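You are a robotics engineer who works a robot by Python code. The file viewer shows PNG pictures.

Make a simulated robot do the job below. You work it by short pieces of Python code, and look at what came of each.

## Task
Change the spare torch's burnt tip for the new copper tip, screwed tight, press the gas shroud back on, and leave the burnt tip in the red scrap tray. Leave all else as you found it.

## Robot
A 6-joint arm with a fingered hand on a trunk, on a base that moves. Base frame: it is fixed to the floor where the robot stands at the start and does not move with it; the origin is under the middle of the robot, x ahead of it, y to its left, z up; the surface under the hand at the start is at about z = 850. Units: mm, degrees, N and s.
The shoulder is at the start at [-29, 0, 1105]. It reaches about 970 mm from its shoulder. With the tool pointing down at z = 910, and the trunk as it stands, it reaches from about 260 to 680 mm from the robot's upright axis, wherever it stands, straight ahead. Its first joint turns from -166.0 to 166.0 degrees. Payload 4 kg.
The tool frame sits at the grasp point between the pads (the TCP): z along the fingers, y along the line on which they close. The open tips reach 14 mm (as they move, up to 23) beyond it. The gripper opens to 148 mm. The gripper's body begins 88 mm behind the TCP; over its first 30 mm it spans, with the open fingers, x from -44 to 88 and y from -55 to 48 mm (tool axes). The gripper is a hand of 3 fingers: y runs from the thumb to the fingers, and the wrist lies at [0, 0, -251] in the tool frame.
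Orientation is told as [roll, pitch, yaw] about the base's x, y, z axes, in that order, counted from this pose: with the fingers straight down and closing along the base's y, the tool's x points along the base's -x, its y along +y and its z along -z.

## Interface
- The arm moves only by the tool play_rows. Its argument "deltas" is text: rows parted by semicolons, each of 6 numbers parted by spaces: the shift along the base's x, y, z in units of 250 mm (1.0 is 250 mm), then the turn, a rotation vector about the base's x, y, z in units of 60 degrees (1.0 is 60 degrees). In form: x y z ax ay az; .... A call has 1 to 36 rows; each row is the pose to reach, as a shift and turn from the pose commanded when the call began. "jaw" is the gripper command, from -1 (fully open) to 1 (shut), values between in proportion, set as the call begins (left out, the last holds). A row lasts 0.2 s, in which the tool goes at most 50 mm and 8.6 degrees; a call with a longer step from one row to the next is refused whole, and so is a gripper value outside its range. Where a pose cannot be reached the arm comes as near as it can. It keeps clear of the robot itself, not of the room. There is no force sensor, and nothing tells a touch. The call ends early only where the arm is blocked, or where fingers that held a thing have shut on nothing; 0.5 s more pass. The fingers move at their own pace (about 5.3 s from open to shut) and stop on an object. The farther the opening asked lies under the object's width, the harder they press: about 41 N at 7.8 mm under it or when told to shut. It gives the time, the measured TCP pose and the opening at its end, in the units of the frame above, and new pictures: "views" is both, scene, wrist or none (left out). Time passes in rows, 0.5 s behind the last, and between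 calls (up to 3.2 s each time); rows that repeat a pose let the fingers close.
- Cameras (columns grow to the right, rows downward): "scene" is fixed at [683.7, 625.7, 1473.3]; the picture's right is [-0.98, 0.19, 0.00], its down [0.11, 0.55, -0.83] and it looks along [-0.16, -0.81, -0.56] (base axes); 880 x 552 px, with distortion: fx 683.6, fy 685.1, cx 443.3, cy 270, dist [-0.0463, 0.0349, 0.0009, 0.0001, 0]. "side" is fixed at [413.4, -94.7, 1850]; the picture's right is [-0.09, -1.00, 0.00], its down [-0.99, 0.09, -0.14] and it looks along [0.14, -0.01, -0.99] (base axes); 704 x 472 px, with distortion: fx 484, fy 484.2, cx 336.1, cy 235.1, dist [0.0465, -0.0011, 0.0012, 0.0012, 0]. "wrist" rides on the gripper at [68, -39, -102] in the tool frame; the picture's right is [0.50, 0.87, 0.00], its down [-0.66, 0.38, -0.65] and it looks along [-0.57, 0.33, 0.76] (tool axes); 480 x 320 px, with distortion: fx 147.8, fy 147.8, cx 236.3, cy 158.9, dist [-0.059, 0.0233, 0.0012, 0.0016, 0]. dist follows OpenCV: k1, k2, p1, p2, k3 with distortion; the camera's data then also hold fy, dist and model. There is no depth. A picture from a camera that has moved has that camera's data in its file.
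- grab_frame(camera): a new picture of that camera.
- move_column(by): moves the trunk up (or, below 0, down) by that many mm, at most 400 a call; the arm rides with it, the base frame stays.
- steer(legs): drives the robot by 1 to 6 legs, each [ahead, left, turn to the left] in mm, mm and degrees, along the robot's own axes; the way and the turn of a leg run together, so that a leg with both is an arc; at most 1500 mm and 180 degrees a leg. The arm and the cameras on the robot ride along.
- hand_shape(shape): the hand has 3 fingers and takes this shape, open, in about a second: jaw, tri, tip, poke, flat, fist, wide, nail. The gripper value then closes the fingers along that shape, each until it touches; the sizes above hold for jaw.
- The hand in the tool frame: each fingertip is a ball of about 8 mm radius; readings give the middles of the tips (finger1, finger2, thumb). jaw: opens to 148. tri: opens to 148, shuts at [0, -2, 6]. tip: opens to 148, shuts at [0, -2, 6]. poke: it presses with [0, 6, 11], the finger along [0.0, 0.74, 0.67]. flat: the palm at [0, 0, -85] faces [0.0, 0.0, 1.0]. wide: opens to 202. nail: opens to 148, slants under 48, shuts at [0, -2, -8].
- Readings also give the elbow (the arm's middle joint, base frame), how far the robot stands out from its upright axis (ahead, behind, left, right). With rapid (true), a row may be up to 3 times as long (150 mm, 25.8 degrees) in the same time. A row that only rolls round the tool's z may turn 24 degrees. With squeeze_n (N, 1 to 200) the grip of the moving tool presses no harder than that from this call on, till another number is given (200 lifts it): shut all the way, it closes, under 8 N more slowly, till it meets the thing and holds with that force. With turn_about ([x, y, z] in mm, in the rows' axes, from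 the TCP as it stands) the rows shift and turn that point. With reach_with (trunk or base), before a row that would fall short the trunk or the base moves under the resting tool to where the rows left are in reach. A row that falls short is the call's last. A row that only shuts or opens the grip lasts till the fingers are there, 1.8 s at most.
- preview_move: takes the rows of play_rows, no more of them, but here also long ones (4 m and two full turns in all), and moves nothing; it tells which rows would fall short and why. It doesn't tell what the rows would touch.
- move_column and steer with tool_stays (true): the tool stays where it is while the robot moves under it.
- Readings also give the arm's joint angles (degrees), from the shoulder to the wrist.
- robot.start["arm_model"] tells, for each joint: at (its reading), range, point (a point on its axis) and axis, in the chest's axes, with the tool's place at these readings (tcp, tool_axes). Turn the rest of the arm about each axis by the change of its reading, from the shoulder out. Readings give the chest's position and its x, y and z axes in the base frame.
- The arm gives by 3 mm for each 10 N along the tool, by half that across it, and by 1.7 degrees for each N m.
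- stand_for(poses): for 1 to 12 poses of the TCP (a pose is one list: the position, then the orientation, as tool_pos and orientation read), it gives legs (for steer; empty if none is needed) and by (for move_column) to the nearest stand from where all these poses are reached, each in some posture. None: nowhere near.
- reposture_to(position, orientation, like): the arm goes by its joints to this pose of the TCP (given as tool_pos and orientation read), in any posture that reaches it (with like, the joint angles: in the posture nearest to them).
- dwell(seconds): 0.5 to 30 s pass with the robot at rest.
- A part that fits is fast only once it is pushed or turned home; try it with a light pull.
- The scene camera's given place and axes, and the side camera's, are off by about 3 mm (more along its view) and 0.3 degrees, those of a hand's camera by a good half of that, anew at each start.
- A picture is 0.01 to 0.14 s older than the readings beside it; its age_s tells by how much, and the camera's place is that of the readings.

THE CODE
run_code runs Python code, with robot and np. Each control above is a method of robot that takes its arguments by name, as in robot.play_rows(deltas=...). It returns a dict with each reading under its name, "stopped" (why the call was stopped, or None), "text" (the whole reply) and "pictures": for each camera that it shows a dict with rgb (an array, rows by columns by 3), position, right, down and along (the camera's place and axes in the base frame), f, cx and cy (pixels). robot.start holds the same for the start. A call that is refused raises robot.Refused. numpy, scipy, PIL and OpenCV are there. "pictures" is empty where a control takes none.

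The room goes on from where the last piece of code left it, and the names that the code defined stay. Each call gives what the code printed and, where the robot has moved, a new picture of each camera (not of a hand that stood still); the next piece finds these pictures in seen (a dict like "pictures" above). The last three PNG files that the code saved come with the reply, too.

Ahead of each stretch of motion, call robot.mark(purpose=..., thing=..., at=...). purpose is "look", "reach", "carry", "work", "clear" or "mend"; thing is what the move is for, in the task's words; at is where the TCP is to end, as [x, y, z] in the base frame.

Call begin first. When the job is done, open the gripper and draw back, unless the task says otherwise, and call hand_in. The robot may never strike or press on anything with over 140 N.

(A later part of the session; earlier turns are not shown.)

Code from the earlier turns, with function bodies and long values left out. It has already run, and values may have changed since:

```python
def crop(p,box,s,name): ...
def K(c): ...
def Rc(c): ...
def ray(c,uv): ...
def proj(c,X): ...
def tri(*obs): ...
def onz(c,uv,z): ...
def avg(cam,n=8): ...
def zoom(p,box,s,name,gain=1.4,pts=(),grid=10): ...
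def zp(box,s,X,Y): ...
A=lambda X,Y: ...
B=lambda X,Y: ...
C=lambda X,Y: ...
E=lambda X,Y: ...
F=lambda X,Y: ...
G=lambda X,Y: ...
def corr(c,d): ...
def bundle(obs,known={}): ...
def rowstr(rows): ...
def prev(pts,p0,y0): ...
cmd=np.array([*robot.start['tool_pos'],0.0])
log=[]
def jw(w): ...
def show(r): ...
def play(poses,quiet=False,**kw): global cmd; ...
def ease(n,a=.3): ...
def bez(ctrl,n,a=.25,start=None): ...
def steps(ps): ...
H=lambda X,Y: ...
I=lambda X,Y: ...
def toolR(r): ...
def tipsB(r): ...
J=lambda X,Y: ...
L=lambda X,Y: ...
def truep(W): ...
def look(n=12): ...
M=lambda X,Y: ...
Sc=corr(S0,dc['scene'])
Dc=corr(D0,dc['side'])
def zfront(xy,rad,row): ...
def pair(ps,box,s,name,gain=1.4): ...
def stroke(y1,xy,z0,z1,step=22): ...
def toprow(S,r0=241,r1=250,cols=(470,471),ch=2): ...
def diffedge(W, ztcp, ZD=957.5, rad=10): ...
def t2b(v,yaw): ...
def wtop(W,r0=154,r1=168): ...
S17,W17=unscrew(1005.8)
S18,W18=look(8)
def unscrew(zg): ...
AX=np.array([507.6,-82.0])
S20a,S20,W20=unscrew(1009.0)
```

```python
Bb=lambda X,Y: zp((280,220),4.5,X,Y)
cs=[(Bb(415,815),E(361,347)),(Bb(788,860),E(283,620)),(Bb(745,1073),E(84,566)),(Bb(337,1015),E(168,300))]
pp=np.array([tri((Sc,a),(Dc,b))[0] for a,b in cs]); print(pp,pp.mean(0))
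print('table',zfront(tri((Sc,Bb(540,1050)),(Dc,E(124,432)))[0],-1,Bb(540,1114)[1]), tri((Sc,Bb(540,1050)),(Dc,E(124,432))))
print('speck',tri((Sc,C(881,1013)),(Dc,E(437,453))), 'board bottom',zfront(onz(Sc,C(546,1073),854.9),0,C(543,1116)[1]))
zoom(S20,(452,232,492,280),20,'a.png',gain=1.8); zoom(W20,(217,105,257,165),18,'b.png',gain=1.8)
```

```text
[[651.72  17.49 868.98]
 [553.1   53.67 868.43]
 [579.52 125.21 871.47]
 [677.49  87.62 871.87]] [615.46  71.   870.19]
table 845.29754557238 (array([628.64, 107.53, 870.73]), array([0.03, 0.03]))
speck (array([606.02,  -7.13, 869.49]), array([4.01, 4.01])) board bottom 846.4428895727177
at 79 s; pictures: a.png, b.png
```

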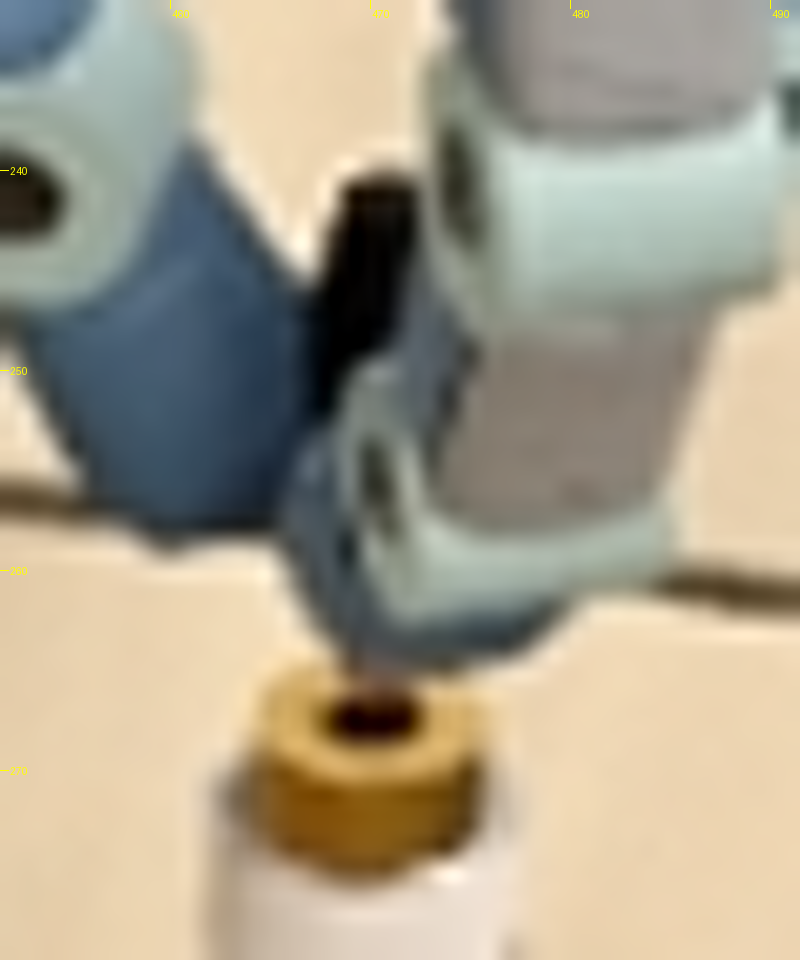

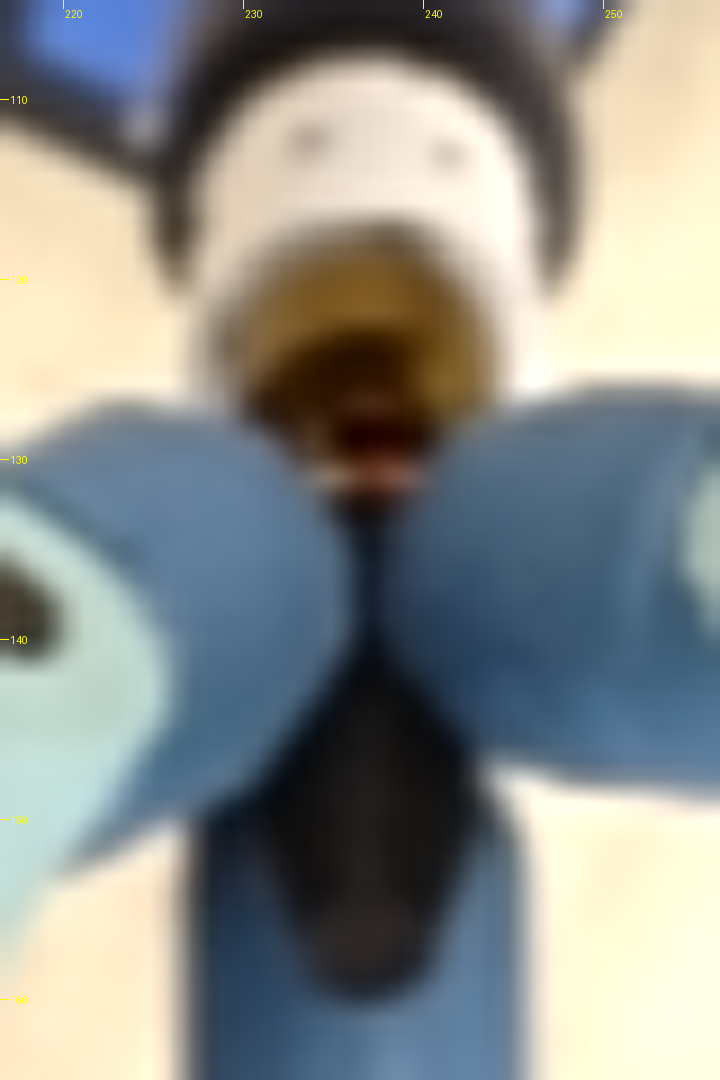

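```python
robot.mark(purpose='carry',thing='burnt tip',at=[615,71,881])
ps=bez([[507.6,-82,1085,45],[615,71,1030,-5],[615,71,881,-14]],15); print(steps(ps)); print(np.array(ps)[:8])
play(ps)
S21,W21=look(8)
zoom(S21,(345,340,470,480),7,'a.png',gain=1.6); zoom(W21,(160,70,320,200),6,'b.png',gain=1.3)
```

```text
(15, np.float64(30.98988457162149), np.float64(7.877424877758585))
[[ 507.77  -81.76 1018.71   62.64]
 [ 509.01  -79.99 1026.71   59.73]
 [ 512.88  -74.48 1035.85   54.85]
 [ 520.41  -63.75 1042.66   48.12]
 [ 530.36  -49.58 1044.76   40.78]
 [ 542.04  -32.93 1042.23   33.05]
 [ 554.77  -14.81 1035.18   25.17]
 [ 567.83    3.81 1023.73   17.38]]
t 82.8 stop None cmd [615.  71. 881. -14.] pos [614.7, 71.5, 882.1] ori [-0.1, -0.1, -14.0] w 6.4 
   tips [[9.0, 5.0, 5.2], [-9.3, 4.5, 5.2], [-0.2, -9.9, 5.5]] ctr [-0.03  0.28] rad 10.19 
   j [-6.4, 48.0, 0.0, 64.8, -1.1, 58.5, -69.1] chest [-59.2, -0.1, 1109.7]
   true [615.19  71.1  882.95] [  0.11  -0.07 -14.03] true-cmd [0.19 0.1  1.95]
at 83 s; pictures: scene, wrist, side, a.png, b.png
```

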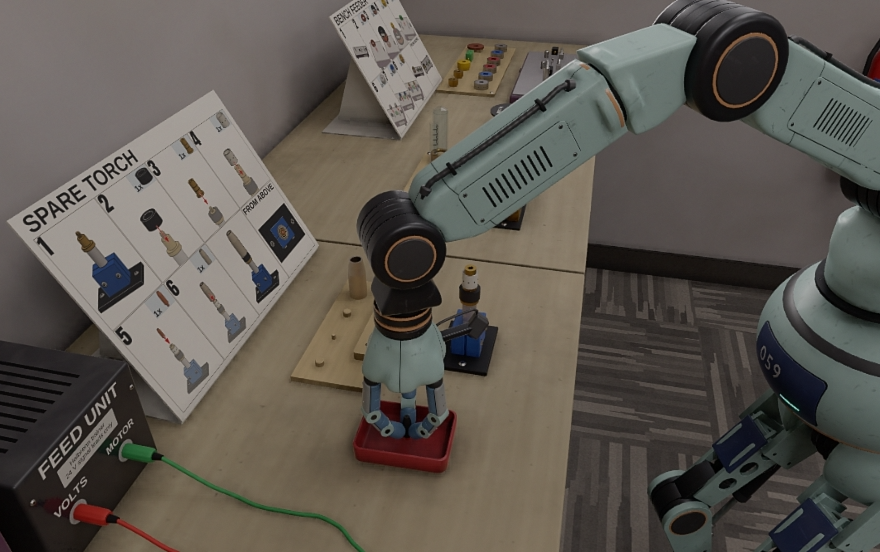

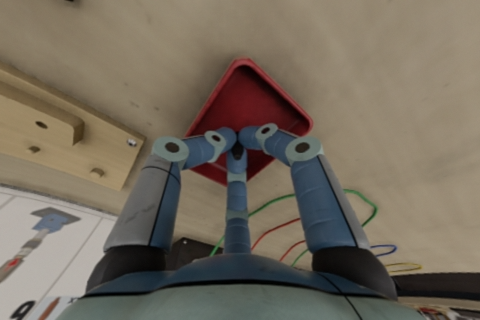

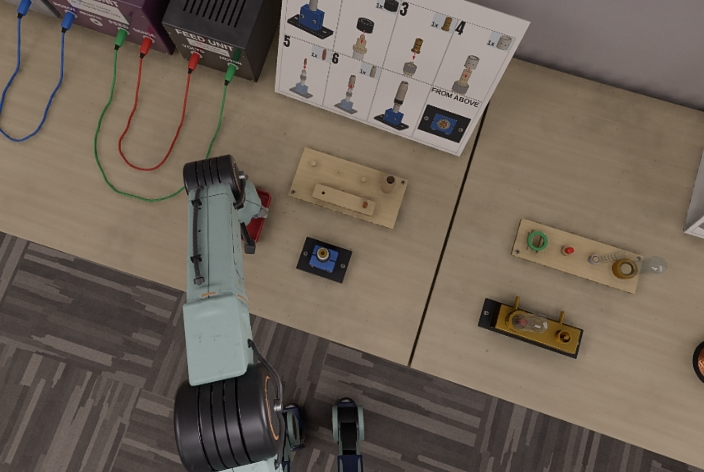

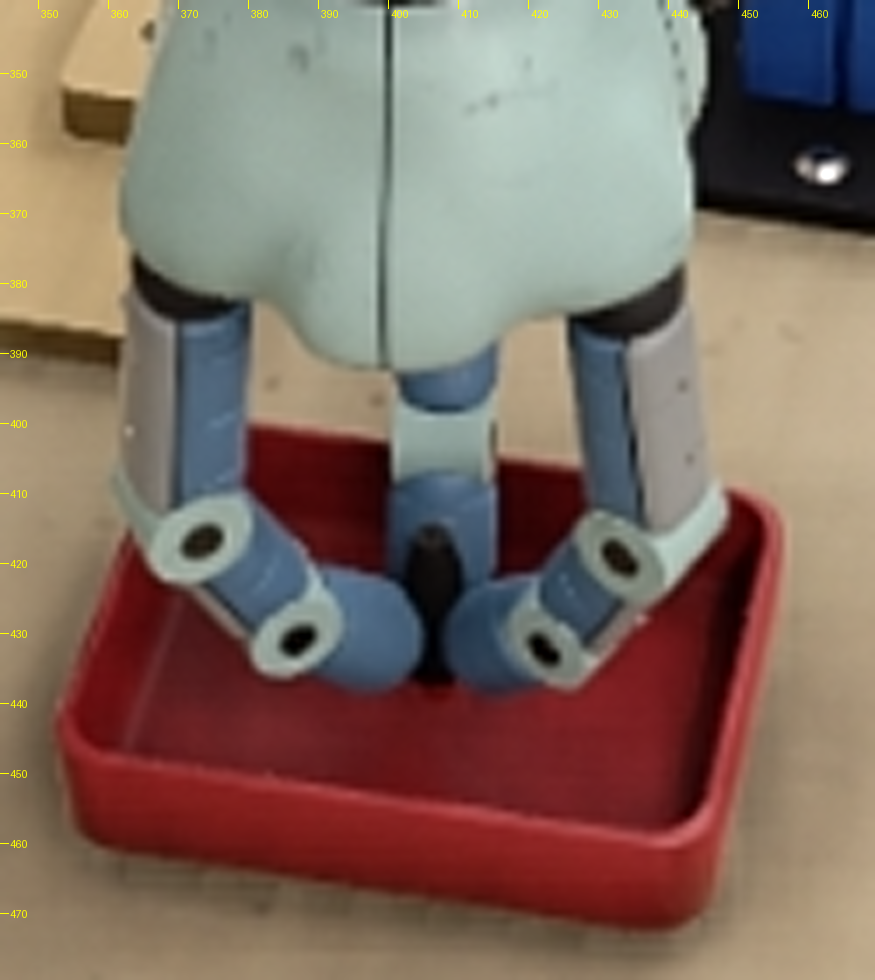

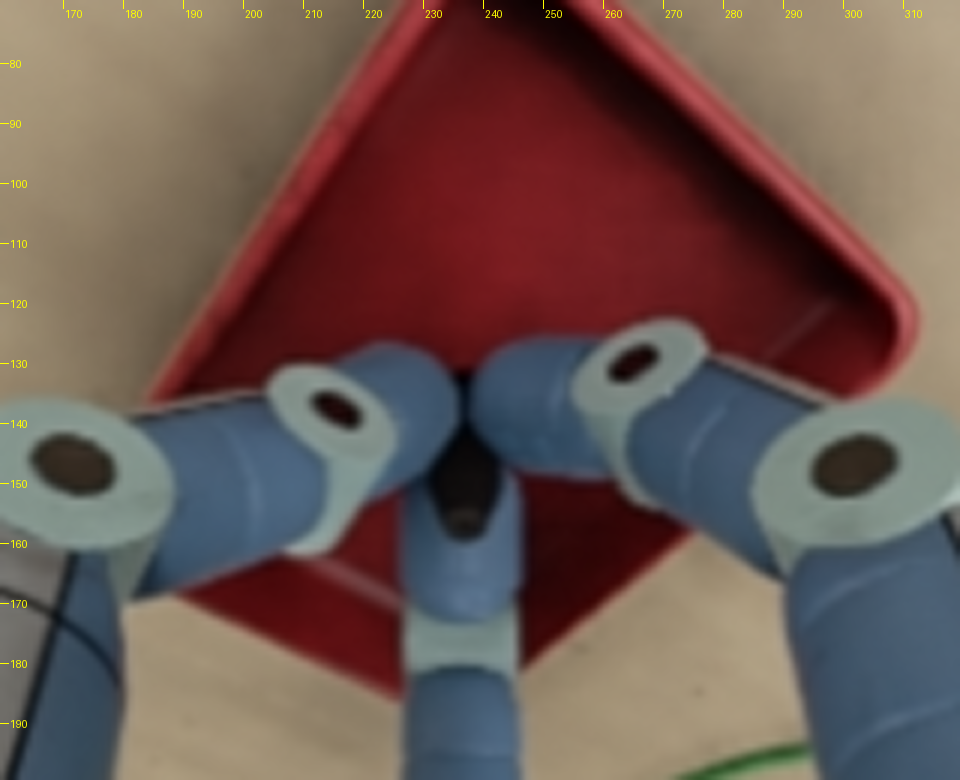

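```python
robot.mark(purpose='clear',thing='burnt tip',at=[615,71,900])
play([[615,71,879,-14],[615,71,879,-14],[615,71,884,-14],[615,71,900,-14]],jaw=jw(28))
S22,W22=look(4)
zoom(S22,(345,340,470,480),7,'a.png',gain=1.8); zoom(W22,(160,70,320,200),6,'b.png',gain=1.6)
```

```text
t 84.1 stop None cmd [615.  71. 900. -14.] pos [616.7, 72.6, 899.7] ori [-0.1, -0.1, -14.0] w 28.4 
   tips [[18.8, 10.3, 5.2], [-19.3, 11.3, 5.5], [0.1, -21.7, 6.3]] ctr [-0.53  0.13] rad 21.84 
   j [-6.4, 46.5, 0.0, 64.7, -1.1, 60.1, -69.1] chest [-59.1, -0.1, 1109.7]
   true [614.8   71.6  901.33] [  0.1   -0.14 -14.  ] true-cmd [-0.2   0.6   1.33]
at 84 s; pictures: scene, wrist, side, a.png, b.png
```

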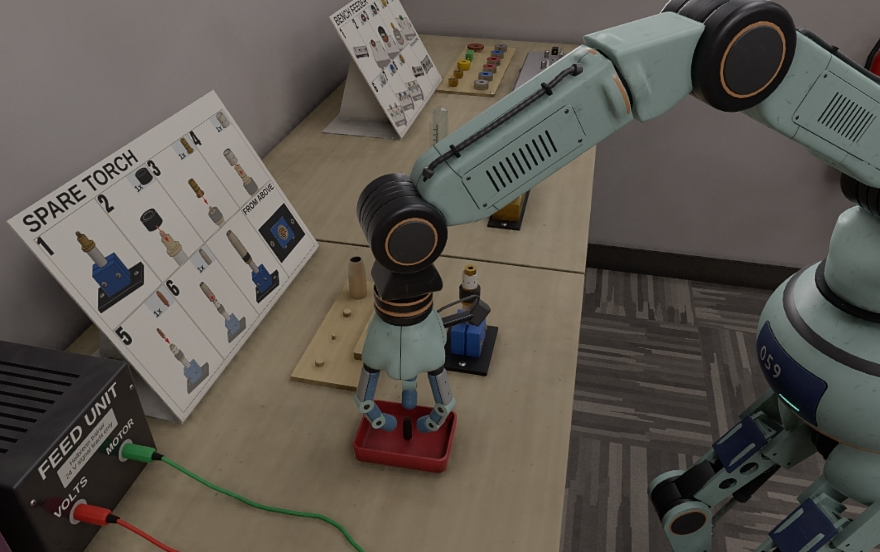

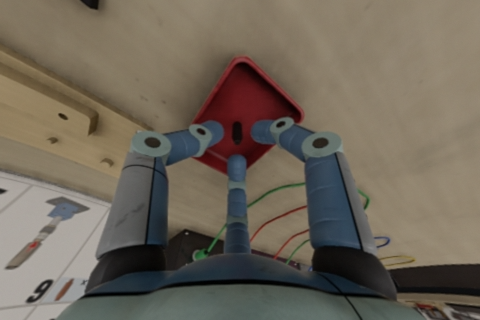

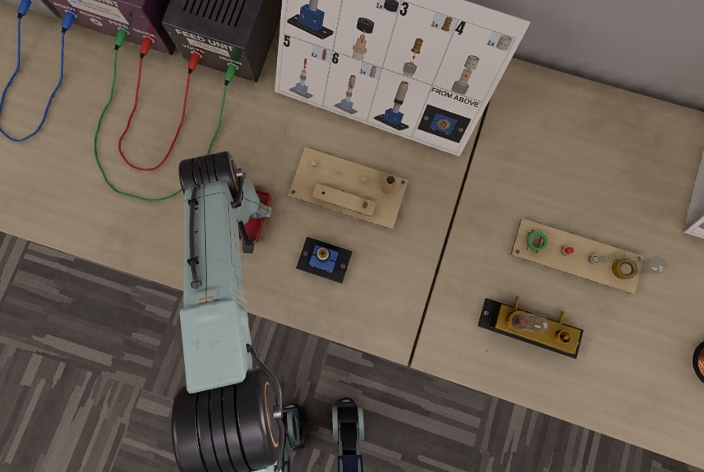

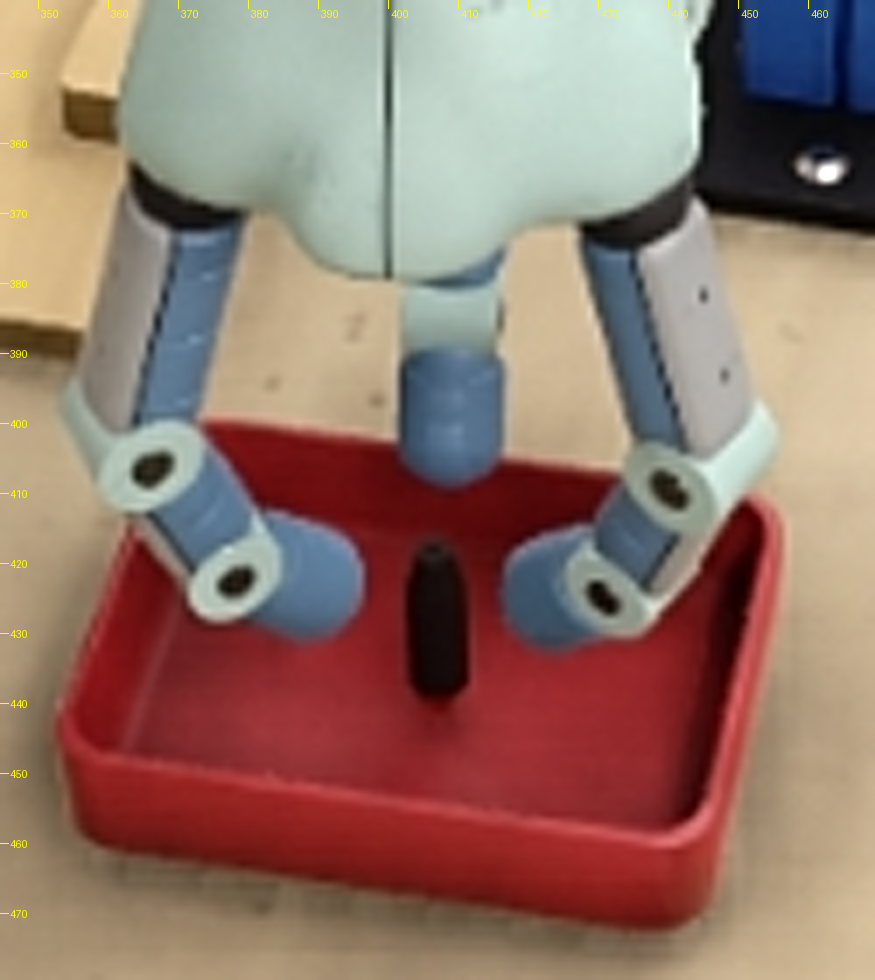

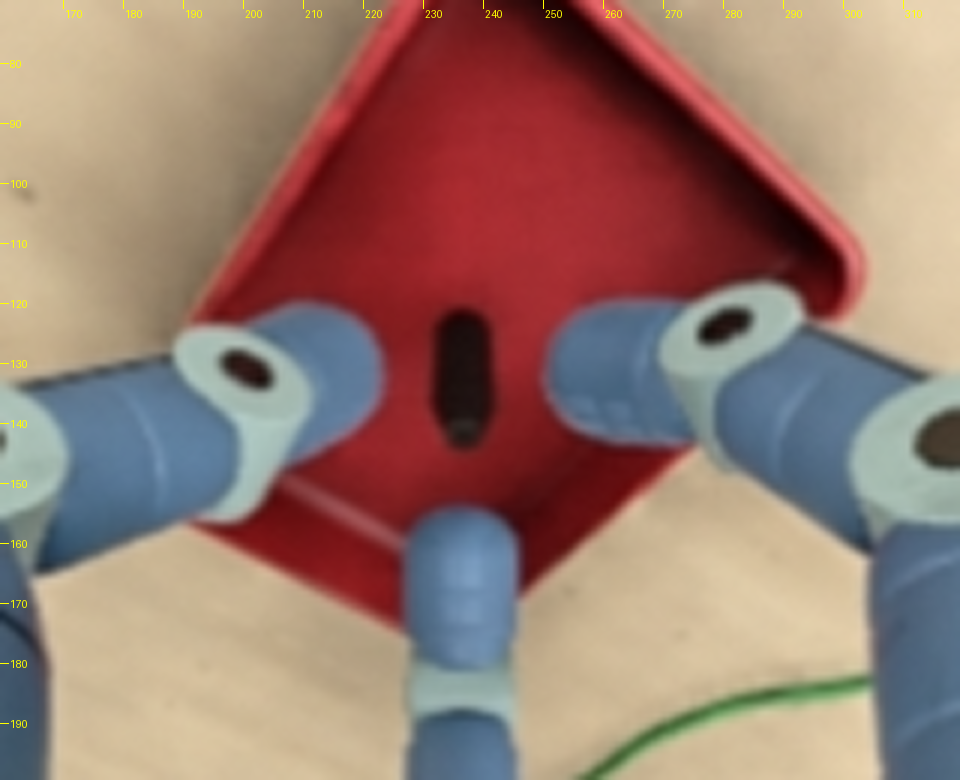

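```python
NT=np.array([608.6,-174.7])
robot.mark(purpose='reach',thing='new copper tip',at=[*NT,890])
ps=bez([[618,60,975,-14],[NT[0]+2,NT[1]+3,990,-14],[*NT,912,-14]],11); print(steps(ps))
play(ps,jaw=jw(24))
S23,W23=look(10)
zoom(S23,(335,220,435,330),9,'a.png',gain=1.6); zoom(W23,(180,90,290,185),9,'b.png',gain=1.3)
```

```text
(11, np.float64(39.47153508599381), np.float64(7.105427357601002e-15))
t 86.8 stop None cmd [ 608.6 -174.7  912.   -14. ] pos [609.3, -173.3, 909.0] ori [0.0, -0.1, -13.9] w 24.2 
   tips [[16.8, 10.2, 6.3], [-17.3, 10.0, 5.8], [0.1, -19.7, 6.3]] ctr [-0.19  0.08] rad 19.78 
   j [15.6, 48.8, 0.0, 58.8, 2.6, 64.1, -92.6] chest [-59.4, 0.0, 1109.7]
   true [ 609.62 -172.83  910.14] [  0.08  -0.16 -13.99] true-cmd [ 1.02  1.87 -1.86]
at 87 s; pictures: scene, wrist, side, a.png, b.png
```

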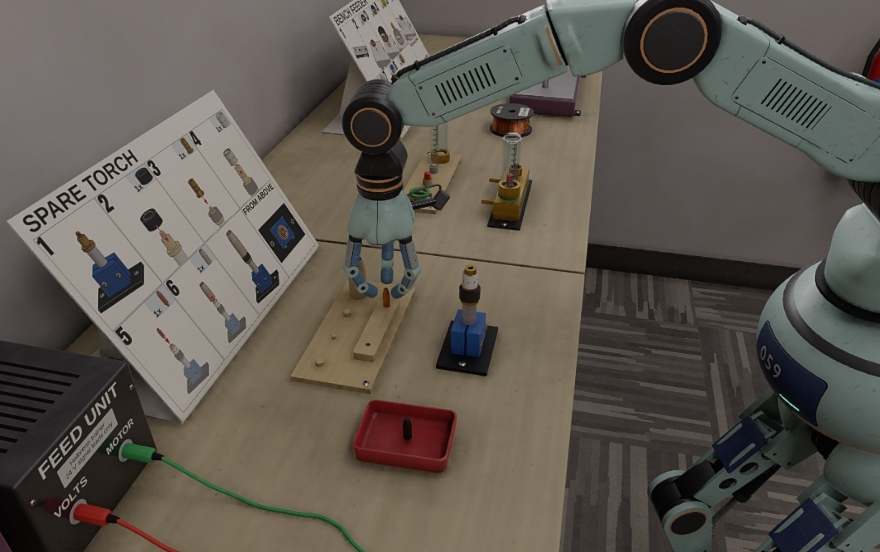

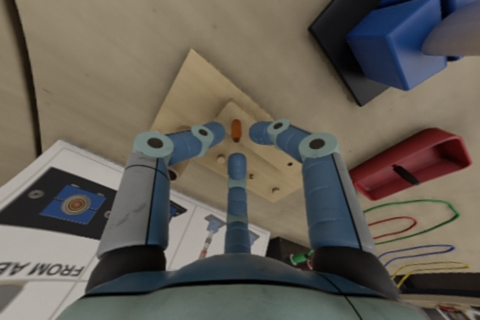

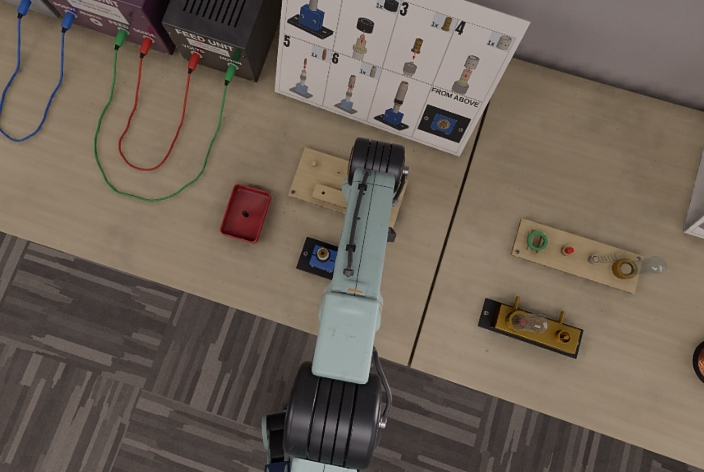

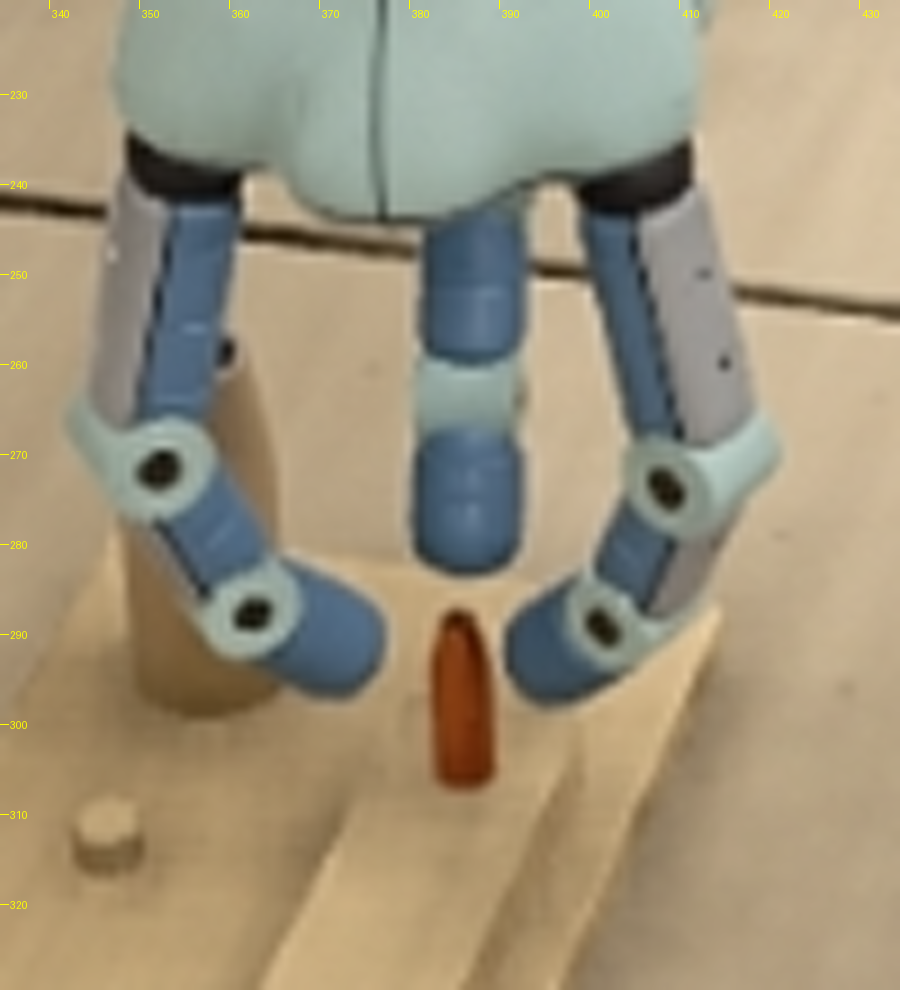

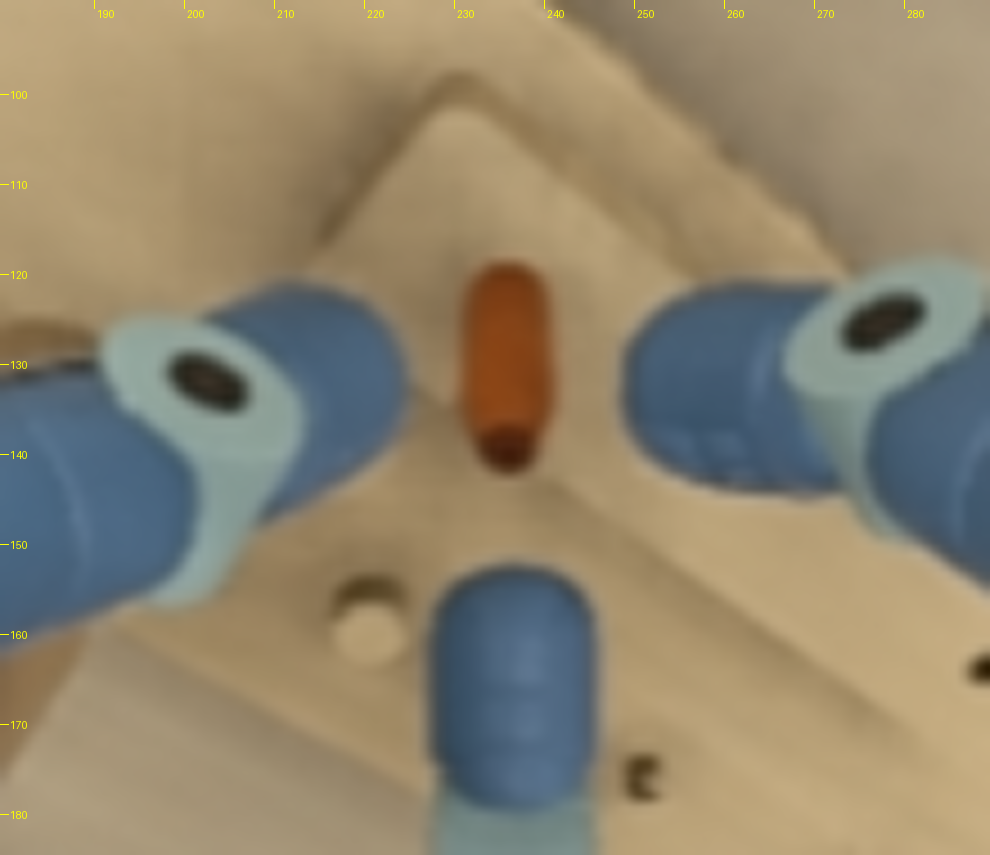

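```python
NT=np.array([607.8,-175.3])
play(bez([[*NT,891,-14]],3))
S24,W24=look(10)
zoom(S24,(345,245,425,325),10,'a.png',gain=1.6); zoom(W24,(200,100,275,185),10,'b.png',gain=1.3)
```

```text
t 87.7 stop None cmd [ 607.8 -175.3  891.   -14. ] pos [608.5, -172.8, 890.8] ori [-0.1, -0.1, -14.0] w 24.2 
   tips [[16.8, 10.2, 6.3], [-17.3, 10.0, 5.8], [0.1, -19.7, 6.3]] ctr [-0.19  0.08] rad 19.78 
   j [15.6, 49.9, 0.0, 59.9, 2.6, 61.9, -92.7] chest [-59.2, -0.2, 1109.7]
   true [ 608.48 -174.14  891.21] [  0.12  -0.19 -13.97] true-cmd [0.68 1.16 0.21]
at 88 s; pictures: scene, wrist, side, a.png, b.png
```

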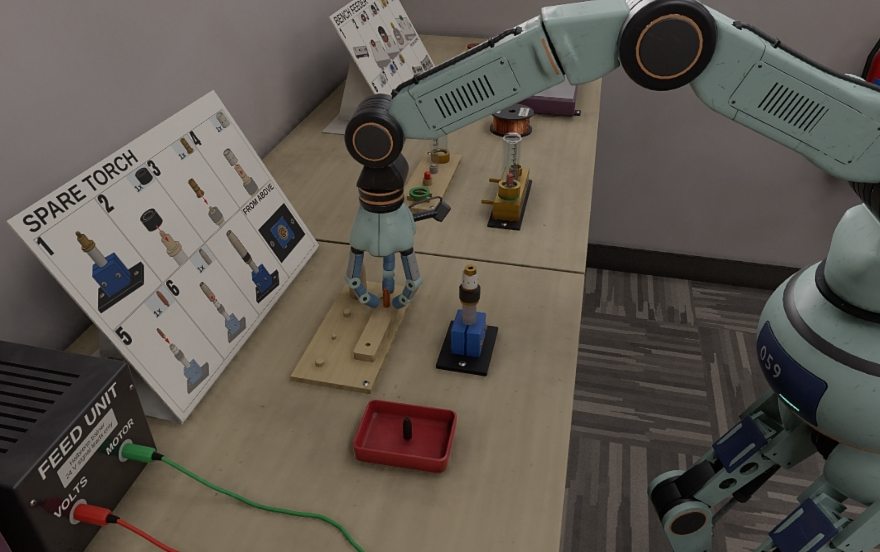

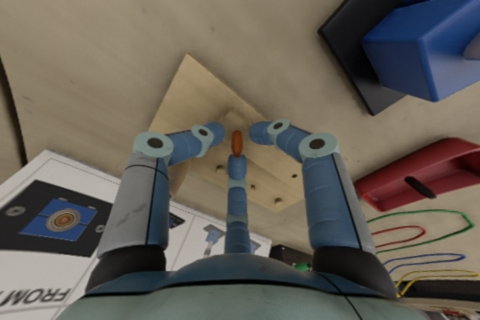

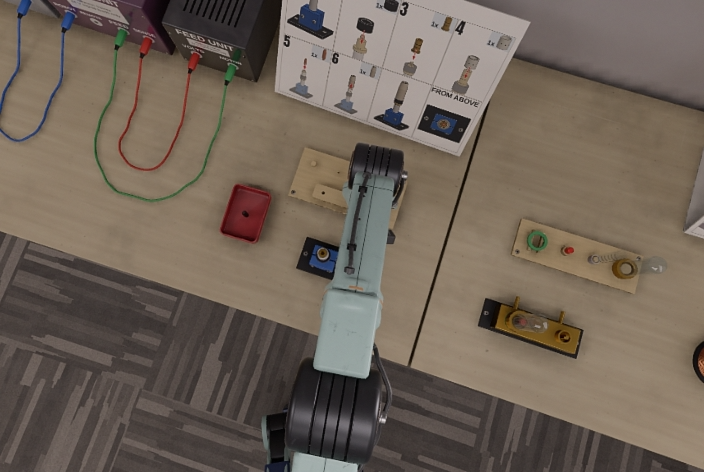

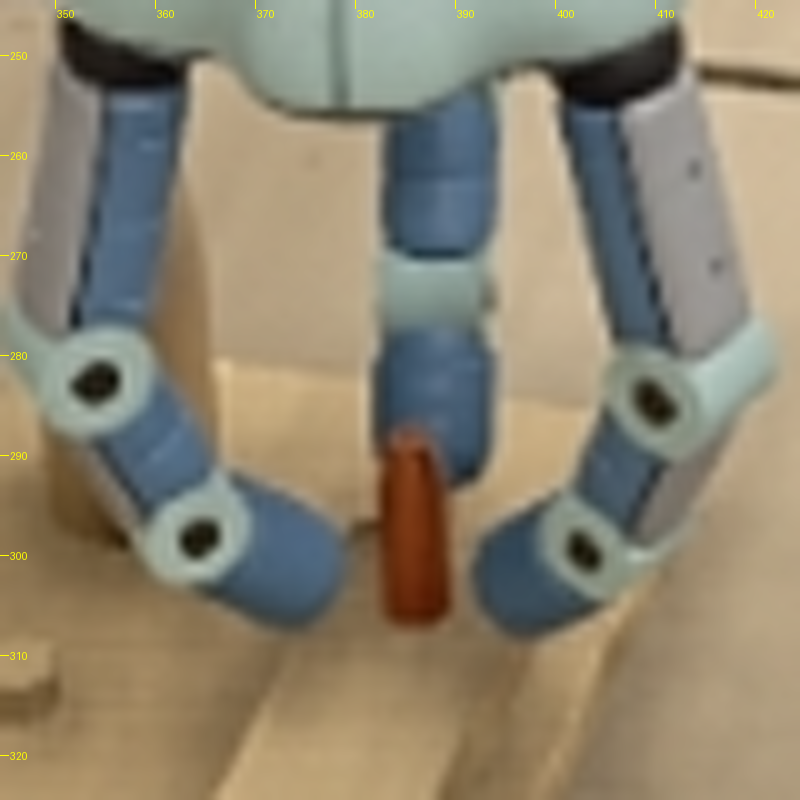

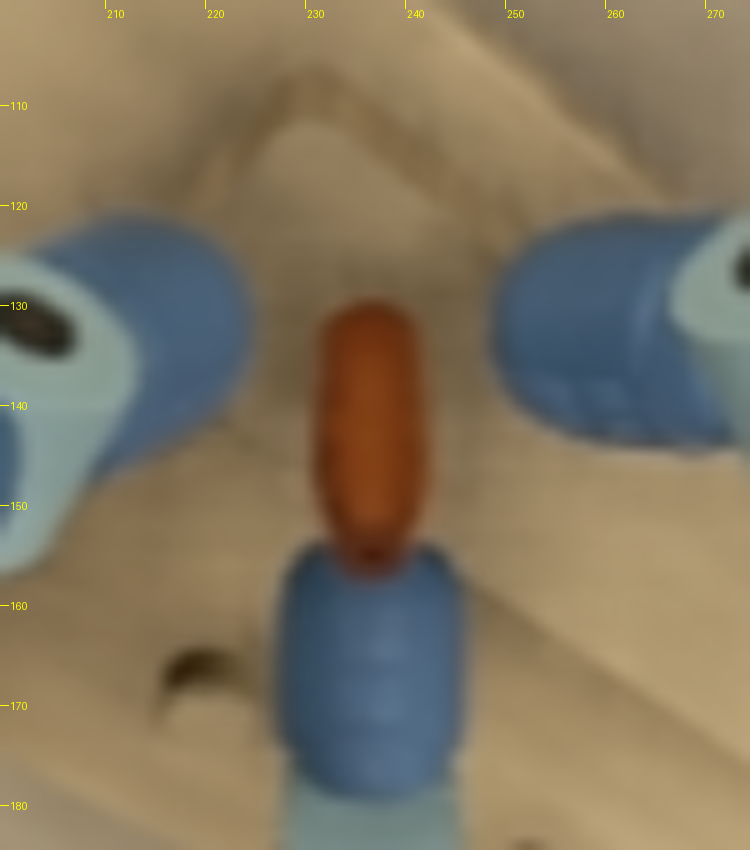

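```python
play([cmd.copy()],jaw=1,squeeze_n=12)
S25,W25=look(8)
robot.mark(purpose='carry',thing='new copper tip',at=[507.5,-82,1011])
from math import comb
up=[[*NT,z,-14] for z in (894,901,914)]
ctrl=np.array([up[-1],[*NT,1060,-14],[507.5,-82,1105,-14],[507.5,-82,1021,-14]])
n=13; v=np.minimum(1,(1-(np.arange(n)+.5)/n)/.3+.1)*np.minimum(1,.55+np.arange(n)*.2); ts=np.cumsum(v)/v.sum()
ps=up+[sum(comb(3,i)*t**i*(1-t)**(3-i)*ctrl[i] for i in range(4)) for t in ts]; print(steps(ps))
if 3<log[-1][1]['gripper_width']<10: play(ps)
S26,W26=look(16)
print('off',t2b(diffedge(W26,truep(W26)[0][2],954.6)[0],-14))
zoom(S26,(445,225,495,295),15,'a.png',gain=1.6); pair([W25,W26],(212,100,262,170),14,'b.png',gain=1.5)
```

```text
t 89.3 stop None cmd [ 607.8 -175.3  891.   -14. ] pos [608.5, -172.9, 890.9] ori [-0.1, -0.1, -14.0] w 6.5 
   tips [[8.8, 4.6, 4.9], [-8.9, 4.9, 6.1], [0.1, -9.7, 4.5]] ctr [-0.13  0.23] rad 9.94 
   j [15.6, 49.9, 0.0, 60.0, 2.6, 61.8, -92.7] chest [-59.3, -0.1, 1109.7]
   true [ 608.56 -174.17  891.26] [  0.12  -0.24 -13.97] true-cmd [0.76 1.13 0.26]
(16, np.float64(31.400660846086456), np.float64(3.552713678800501e-15))
t 92.9 stop None cmd [ 507.5  -82.  1021.   -14. ] pos [507.8, -81.8, 1019.4] ori [-0.1, -0.1, -14.0] w 6.4 
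   tips [[8.8, 4.6, 4.9], [-8.9, 4.9, 6.1], [0.1, -9.7, 4.5]] ctr [-0.13  0.23] rad 9.94 
   j [9.2, 22.1, 0.0, 88.9, 1.6, 60.4, -85.9] chest [-59.3, -0.1, 1109.7]
   true [ 507.04  -82.47 1020.48] [  0.07  -0.19 -14.15] true-cmd [-0.46 -0.47 -0.52]
off [-0.46  0.94]
at 93 s; pictures: scene, wrist, side, a.png, b.png
```

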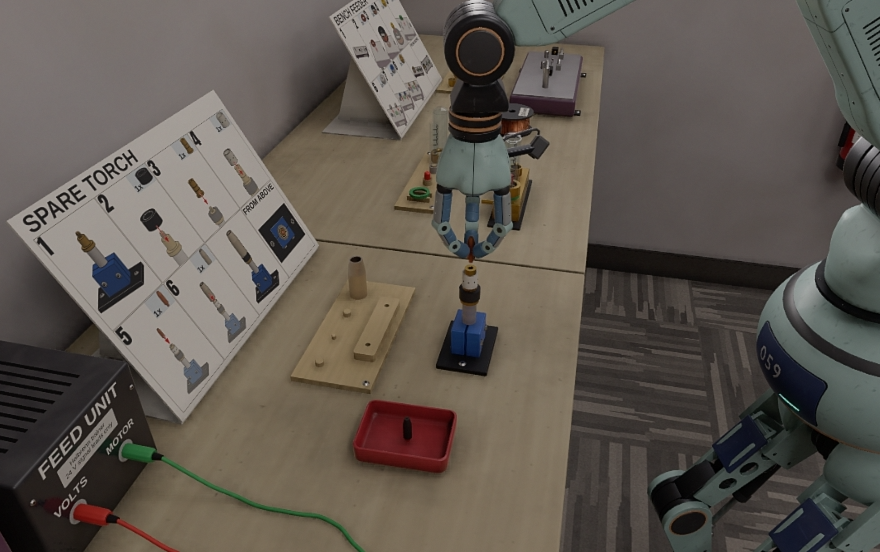

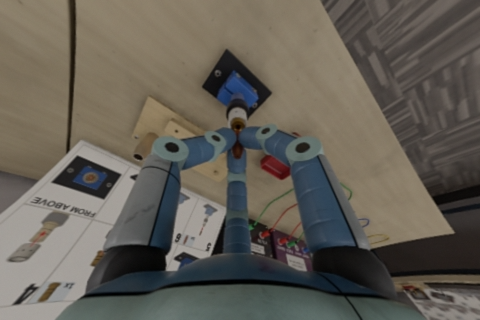

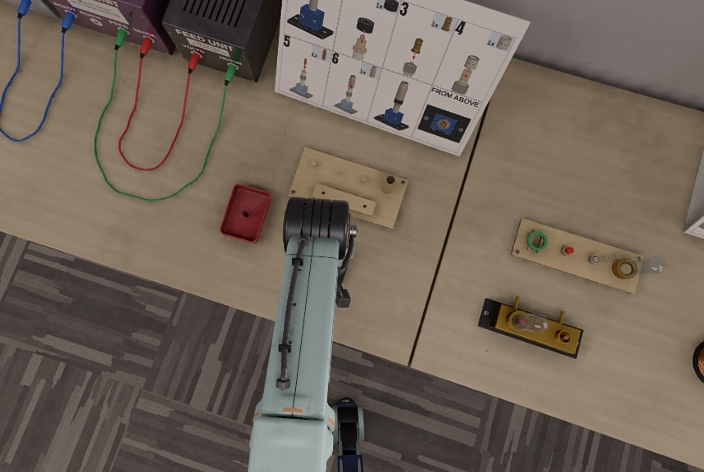

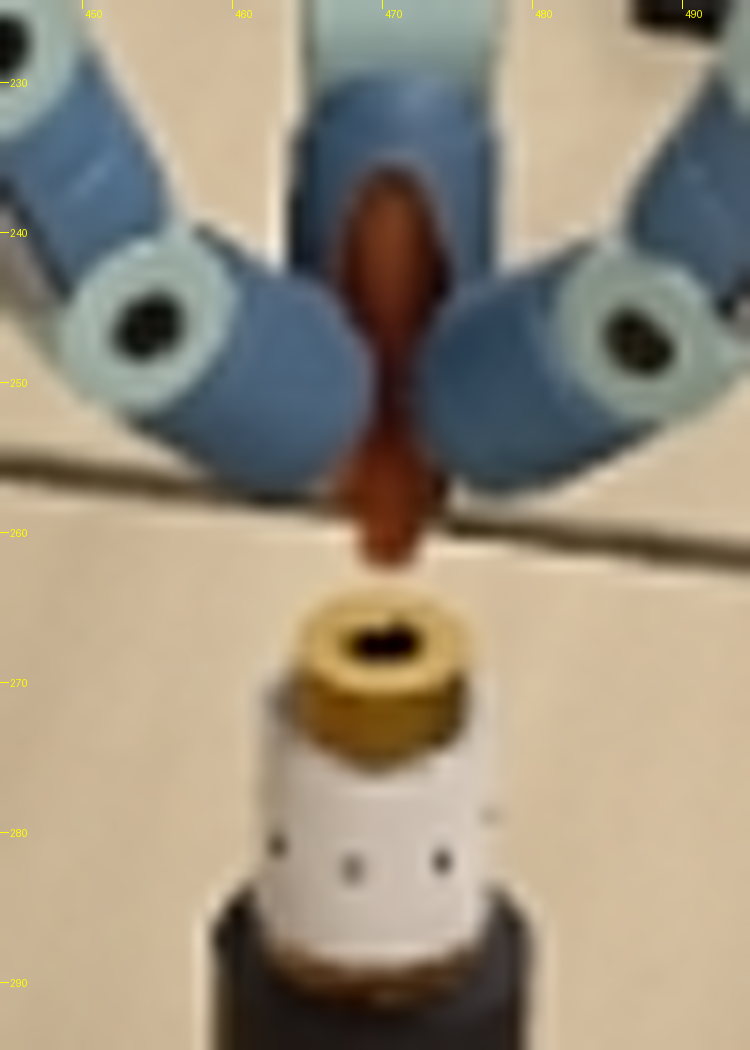

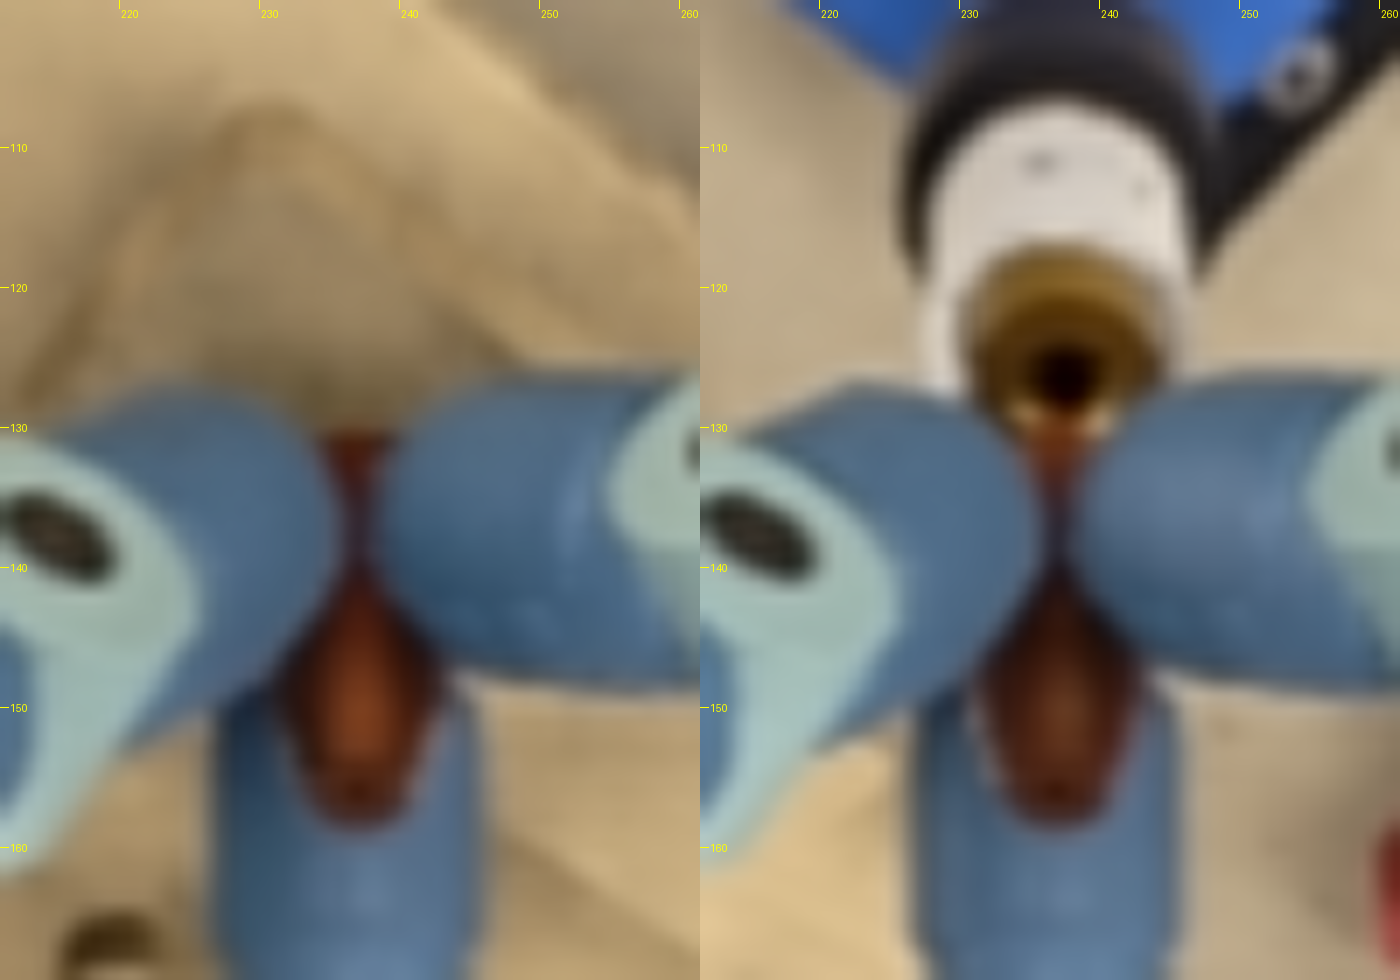

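```python
play([[507.9,-81.2,1017,-14],[507.9,-81.2,1014.6,-14]])
S27,W27=look(16)
print('off',t2b(diffedge(W27,truep(W27)[0][2],954.6)[0],-14), toprow(S27,234,244), toprow(S26,231,240))
zoom(S27,(445,225,495,295),15,'a.png',gain=1.6); pair([W26,W27],(212,100,262,170),14,'b.png',gain=1.7)
```

```text
t 93.7 stop None cmd [ 507.9  -81.2 1014.6  -14. ] pos [507.9, -80.5, 1014.4] ori [-0.1, -0.1, -14.0] w 6.5 
   tips [[8.8, 4.6, 4.9], [-8.9, 4.9, 6.1], [0.1, -9.7, 4.5]] ctr [-0.13  0.23] rad 9.94 
   j [9.1, 22.5, 0.0, 89.4, 1.6, 59.5, -85.8] chest [-59.3, -0.1, 1109.7]
   true [ 508.59  -81.56 1013.54] [  0.04  -0.26 -14.  ] true-cmd [ 0.69 -0.36 -1.06]
off [-0.76 -0.22] 240.79850746268656 235.58774834437085
at 94 s; pictures: scene, wrist, side, a.png, b.png
```

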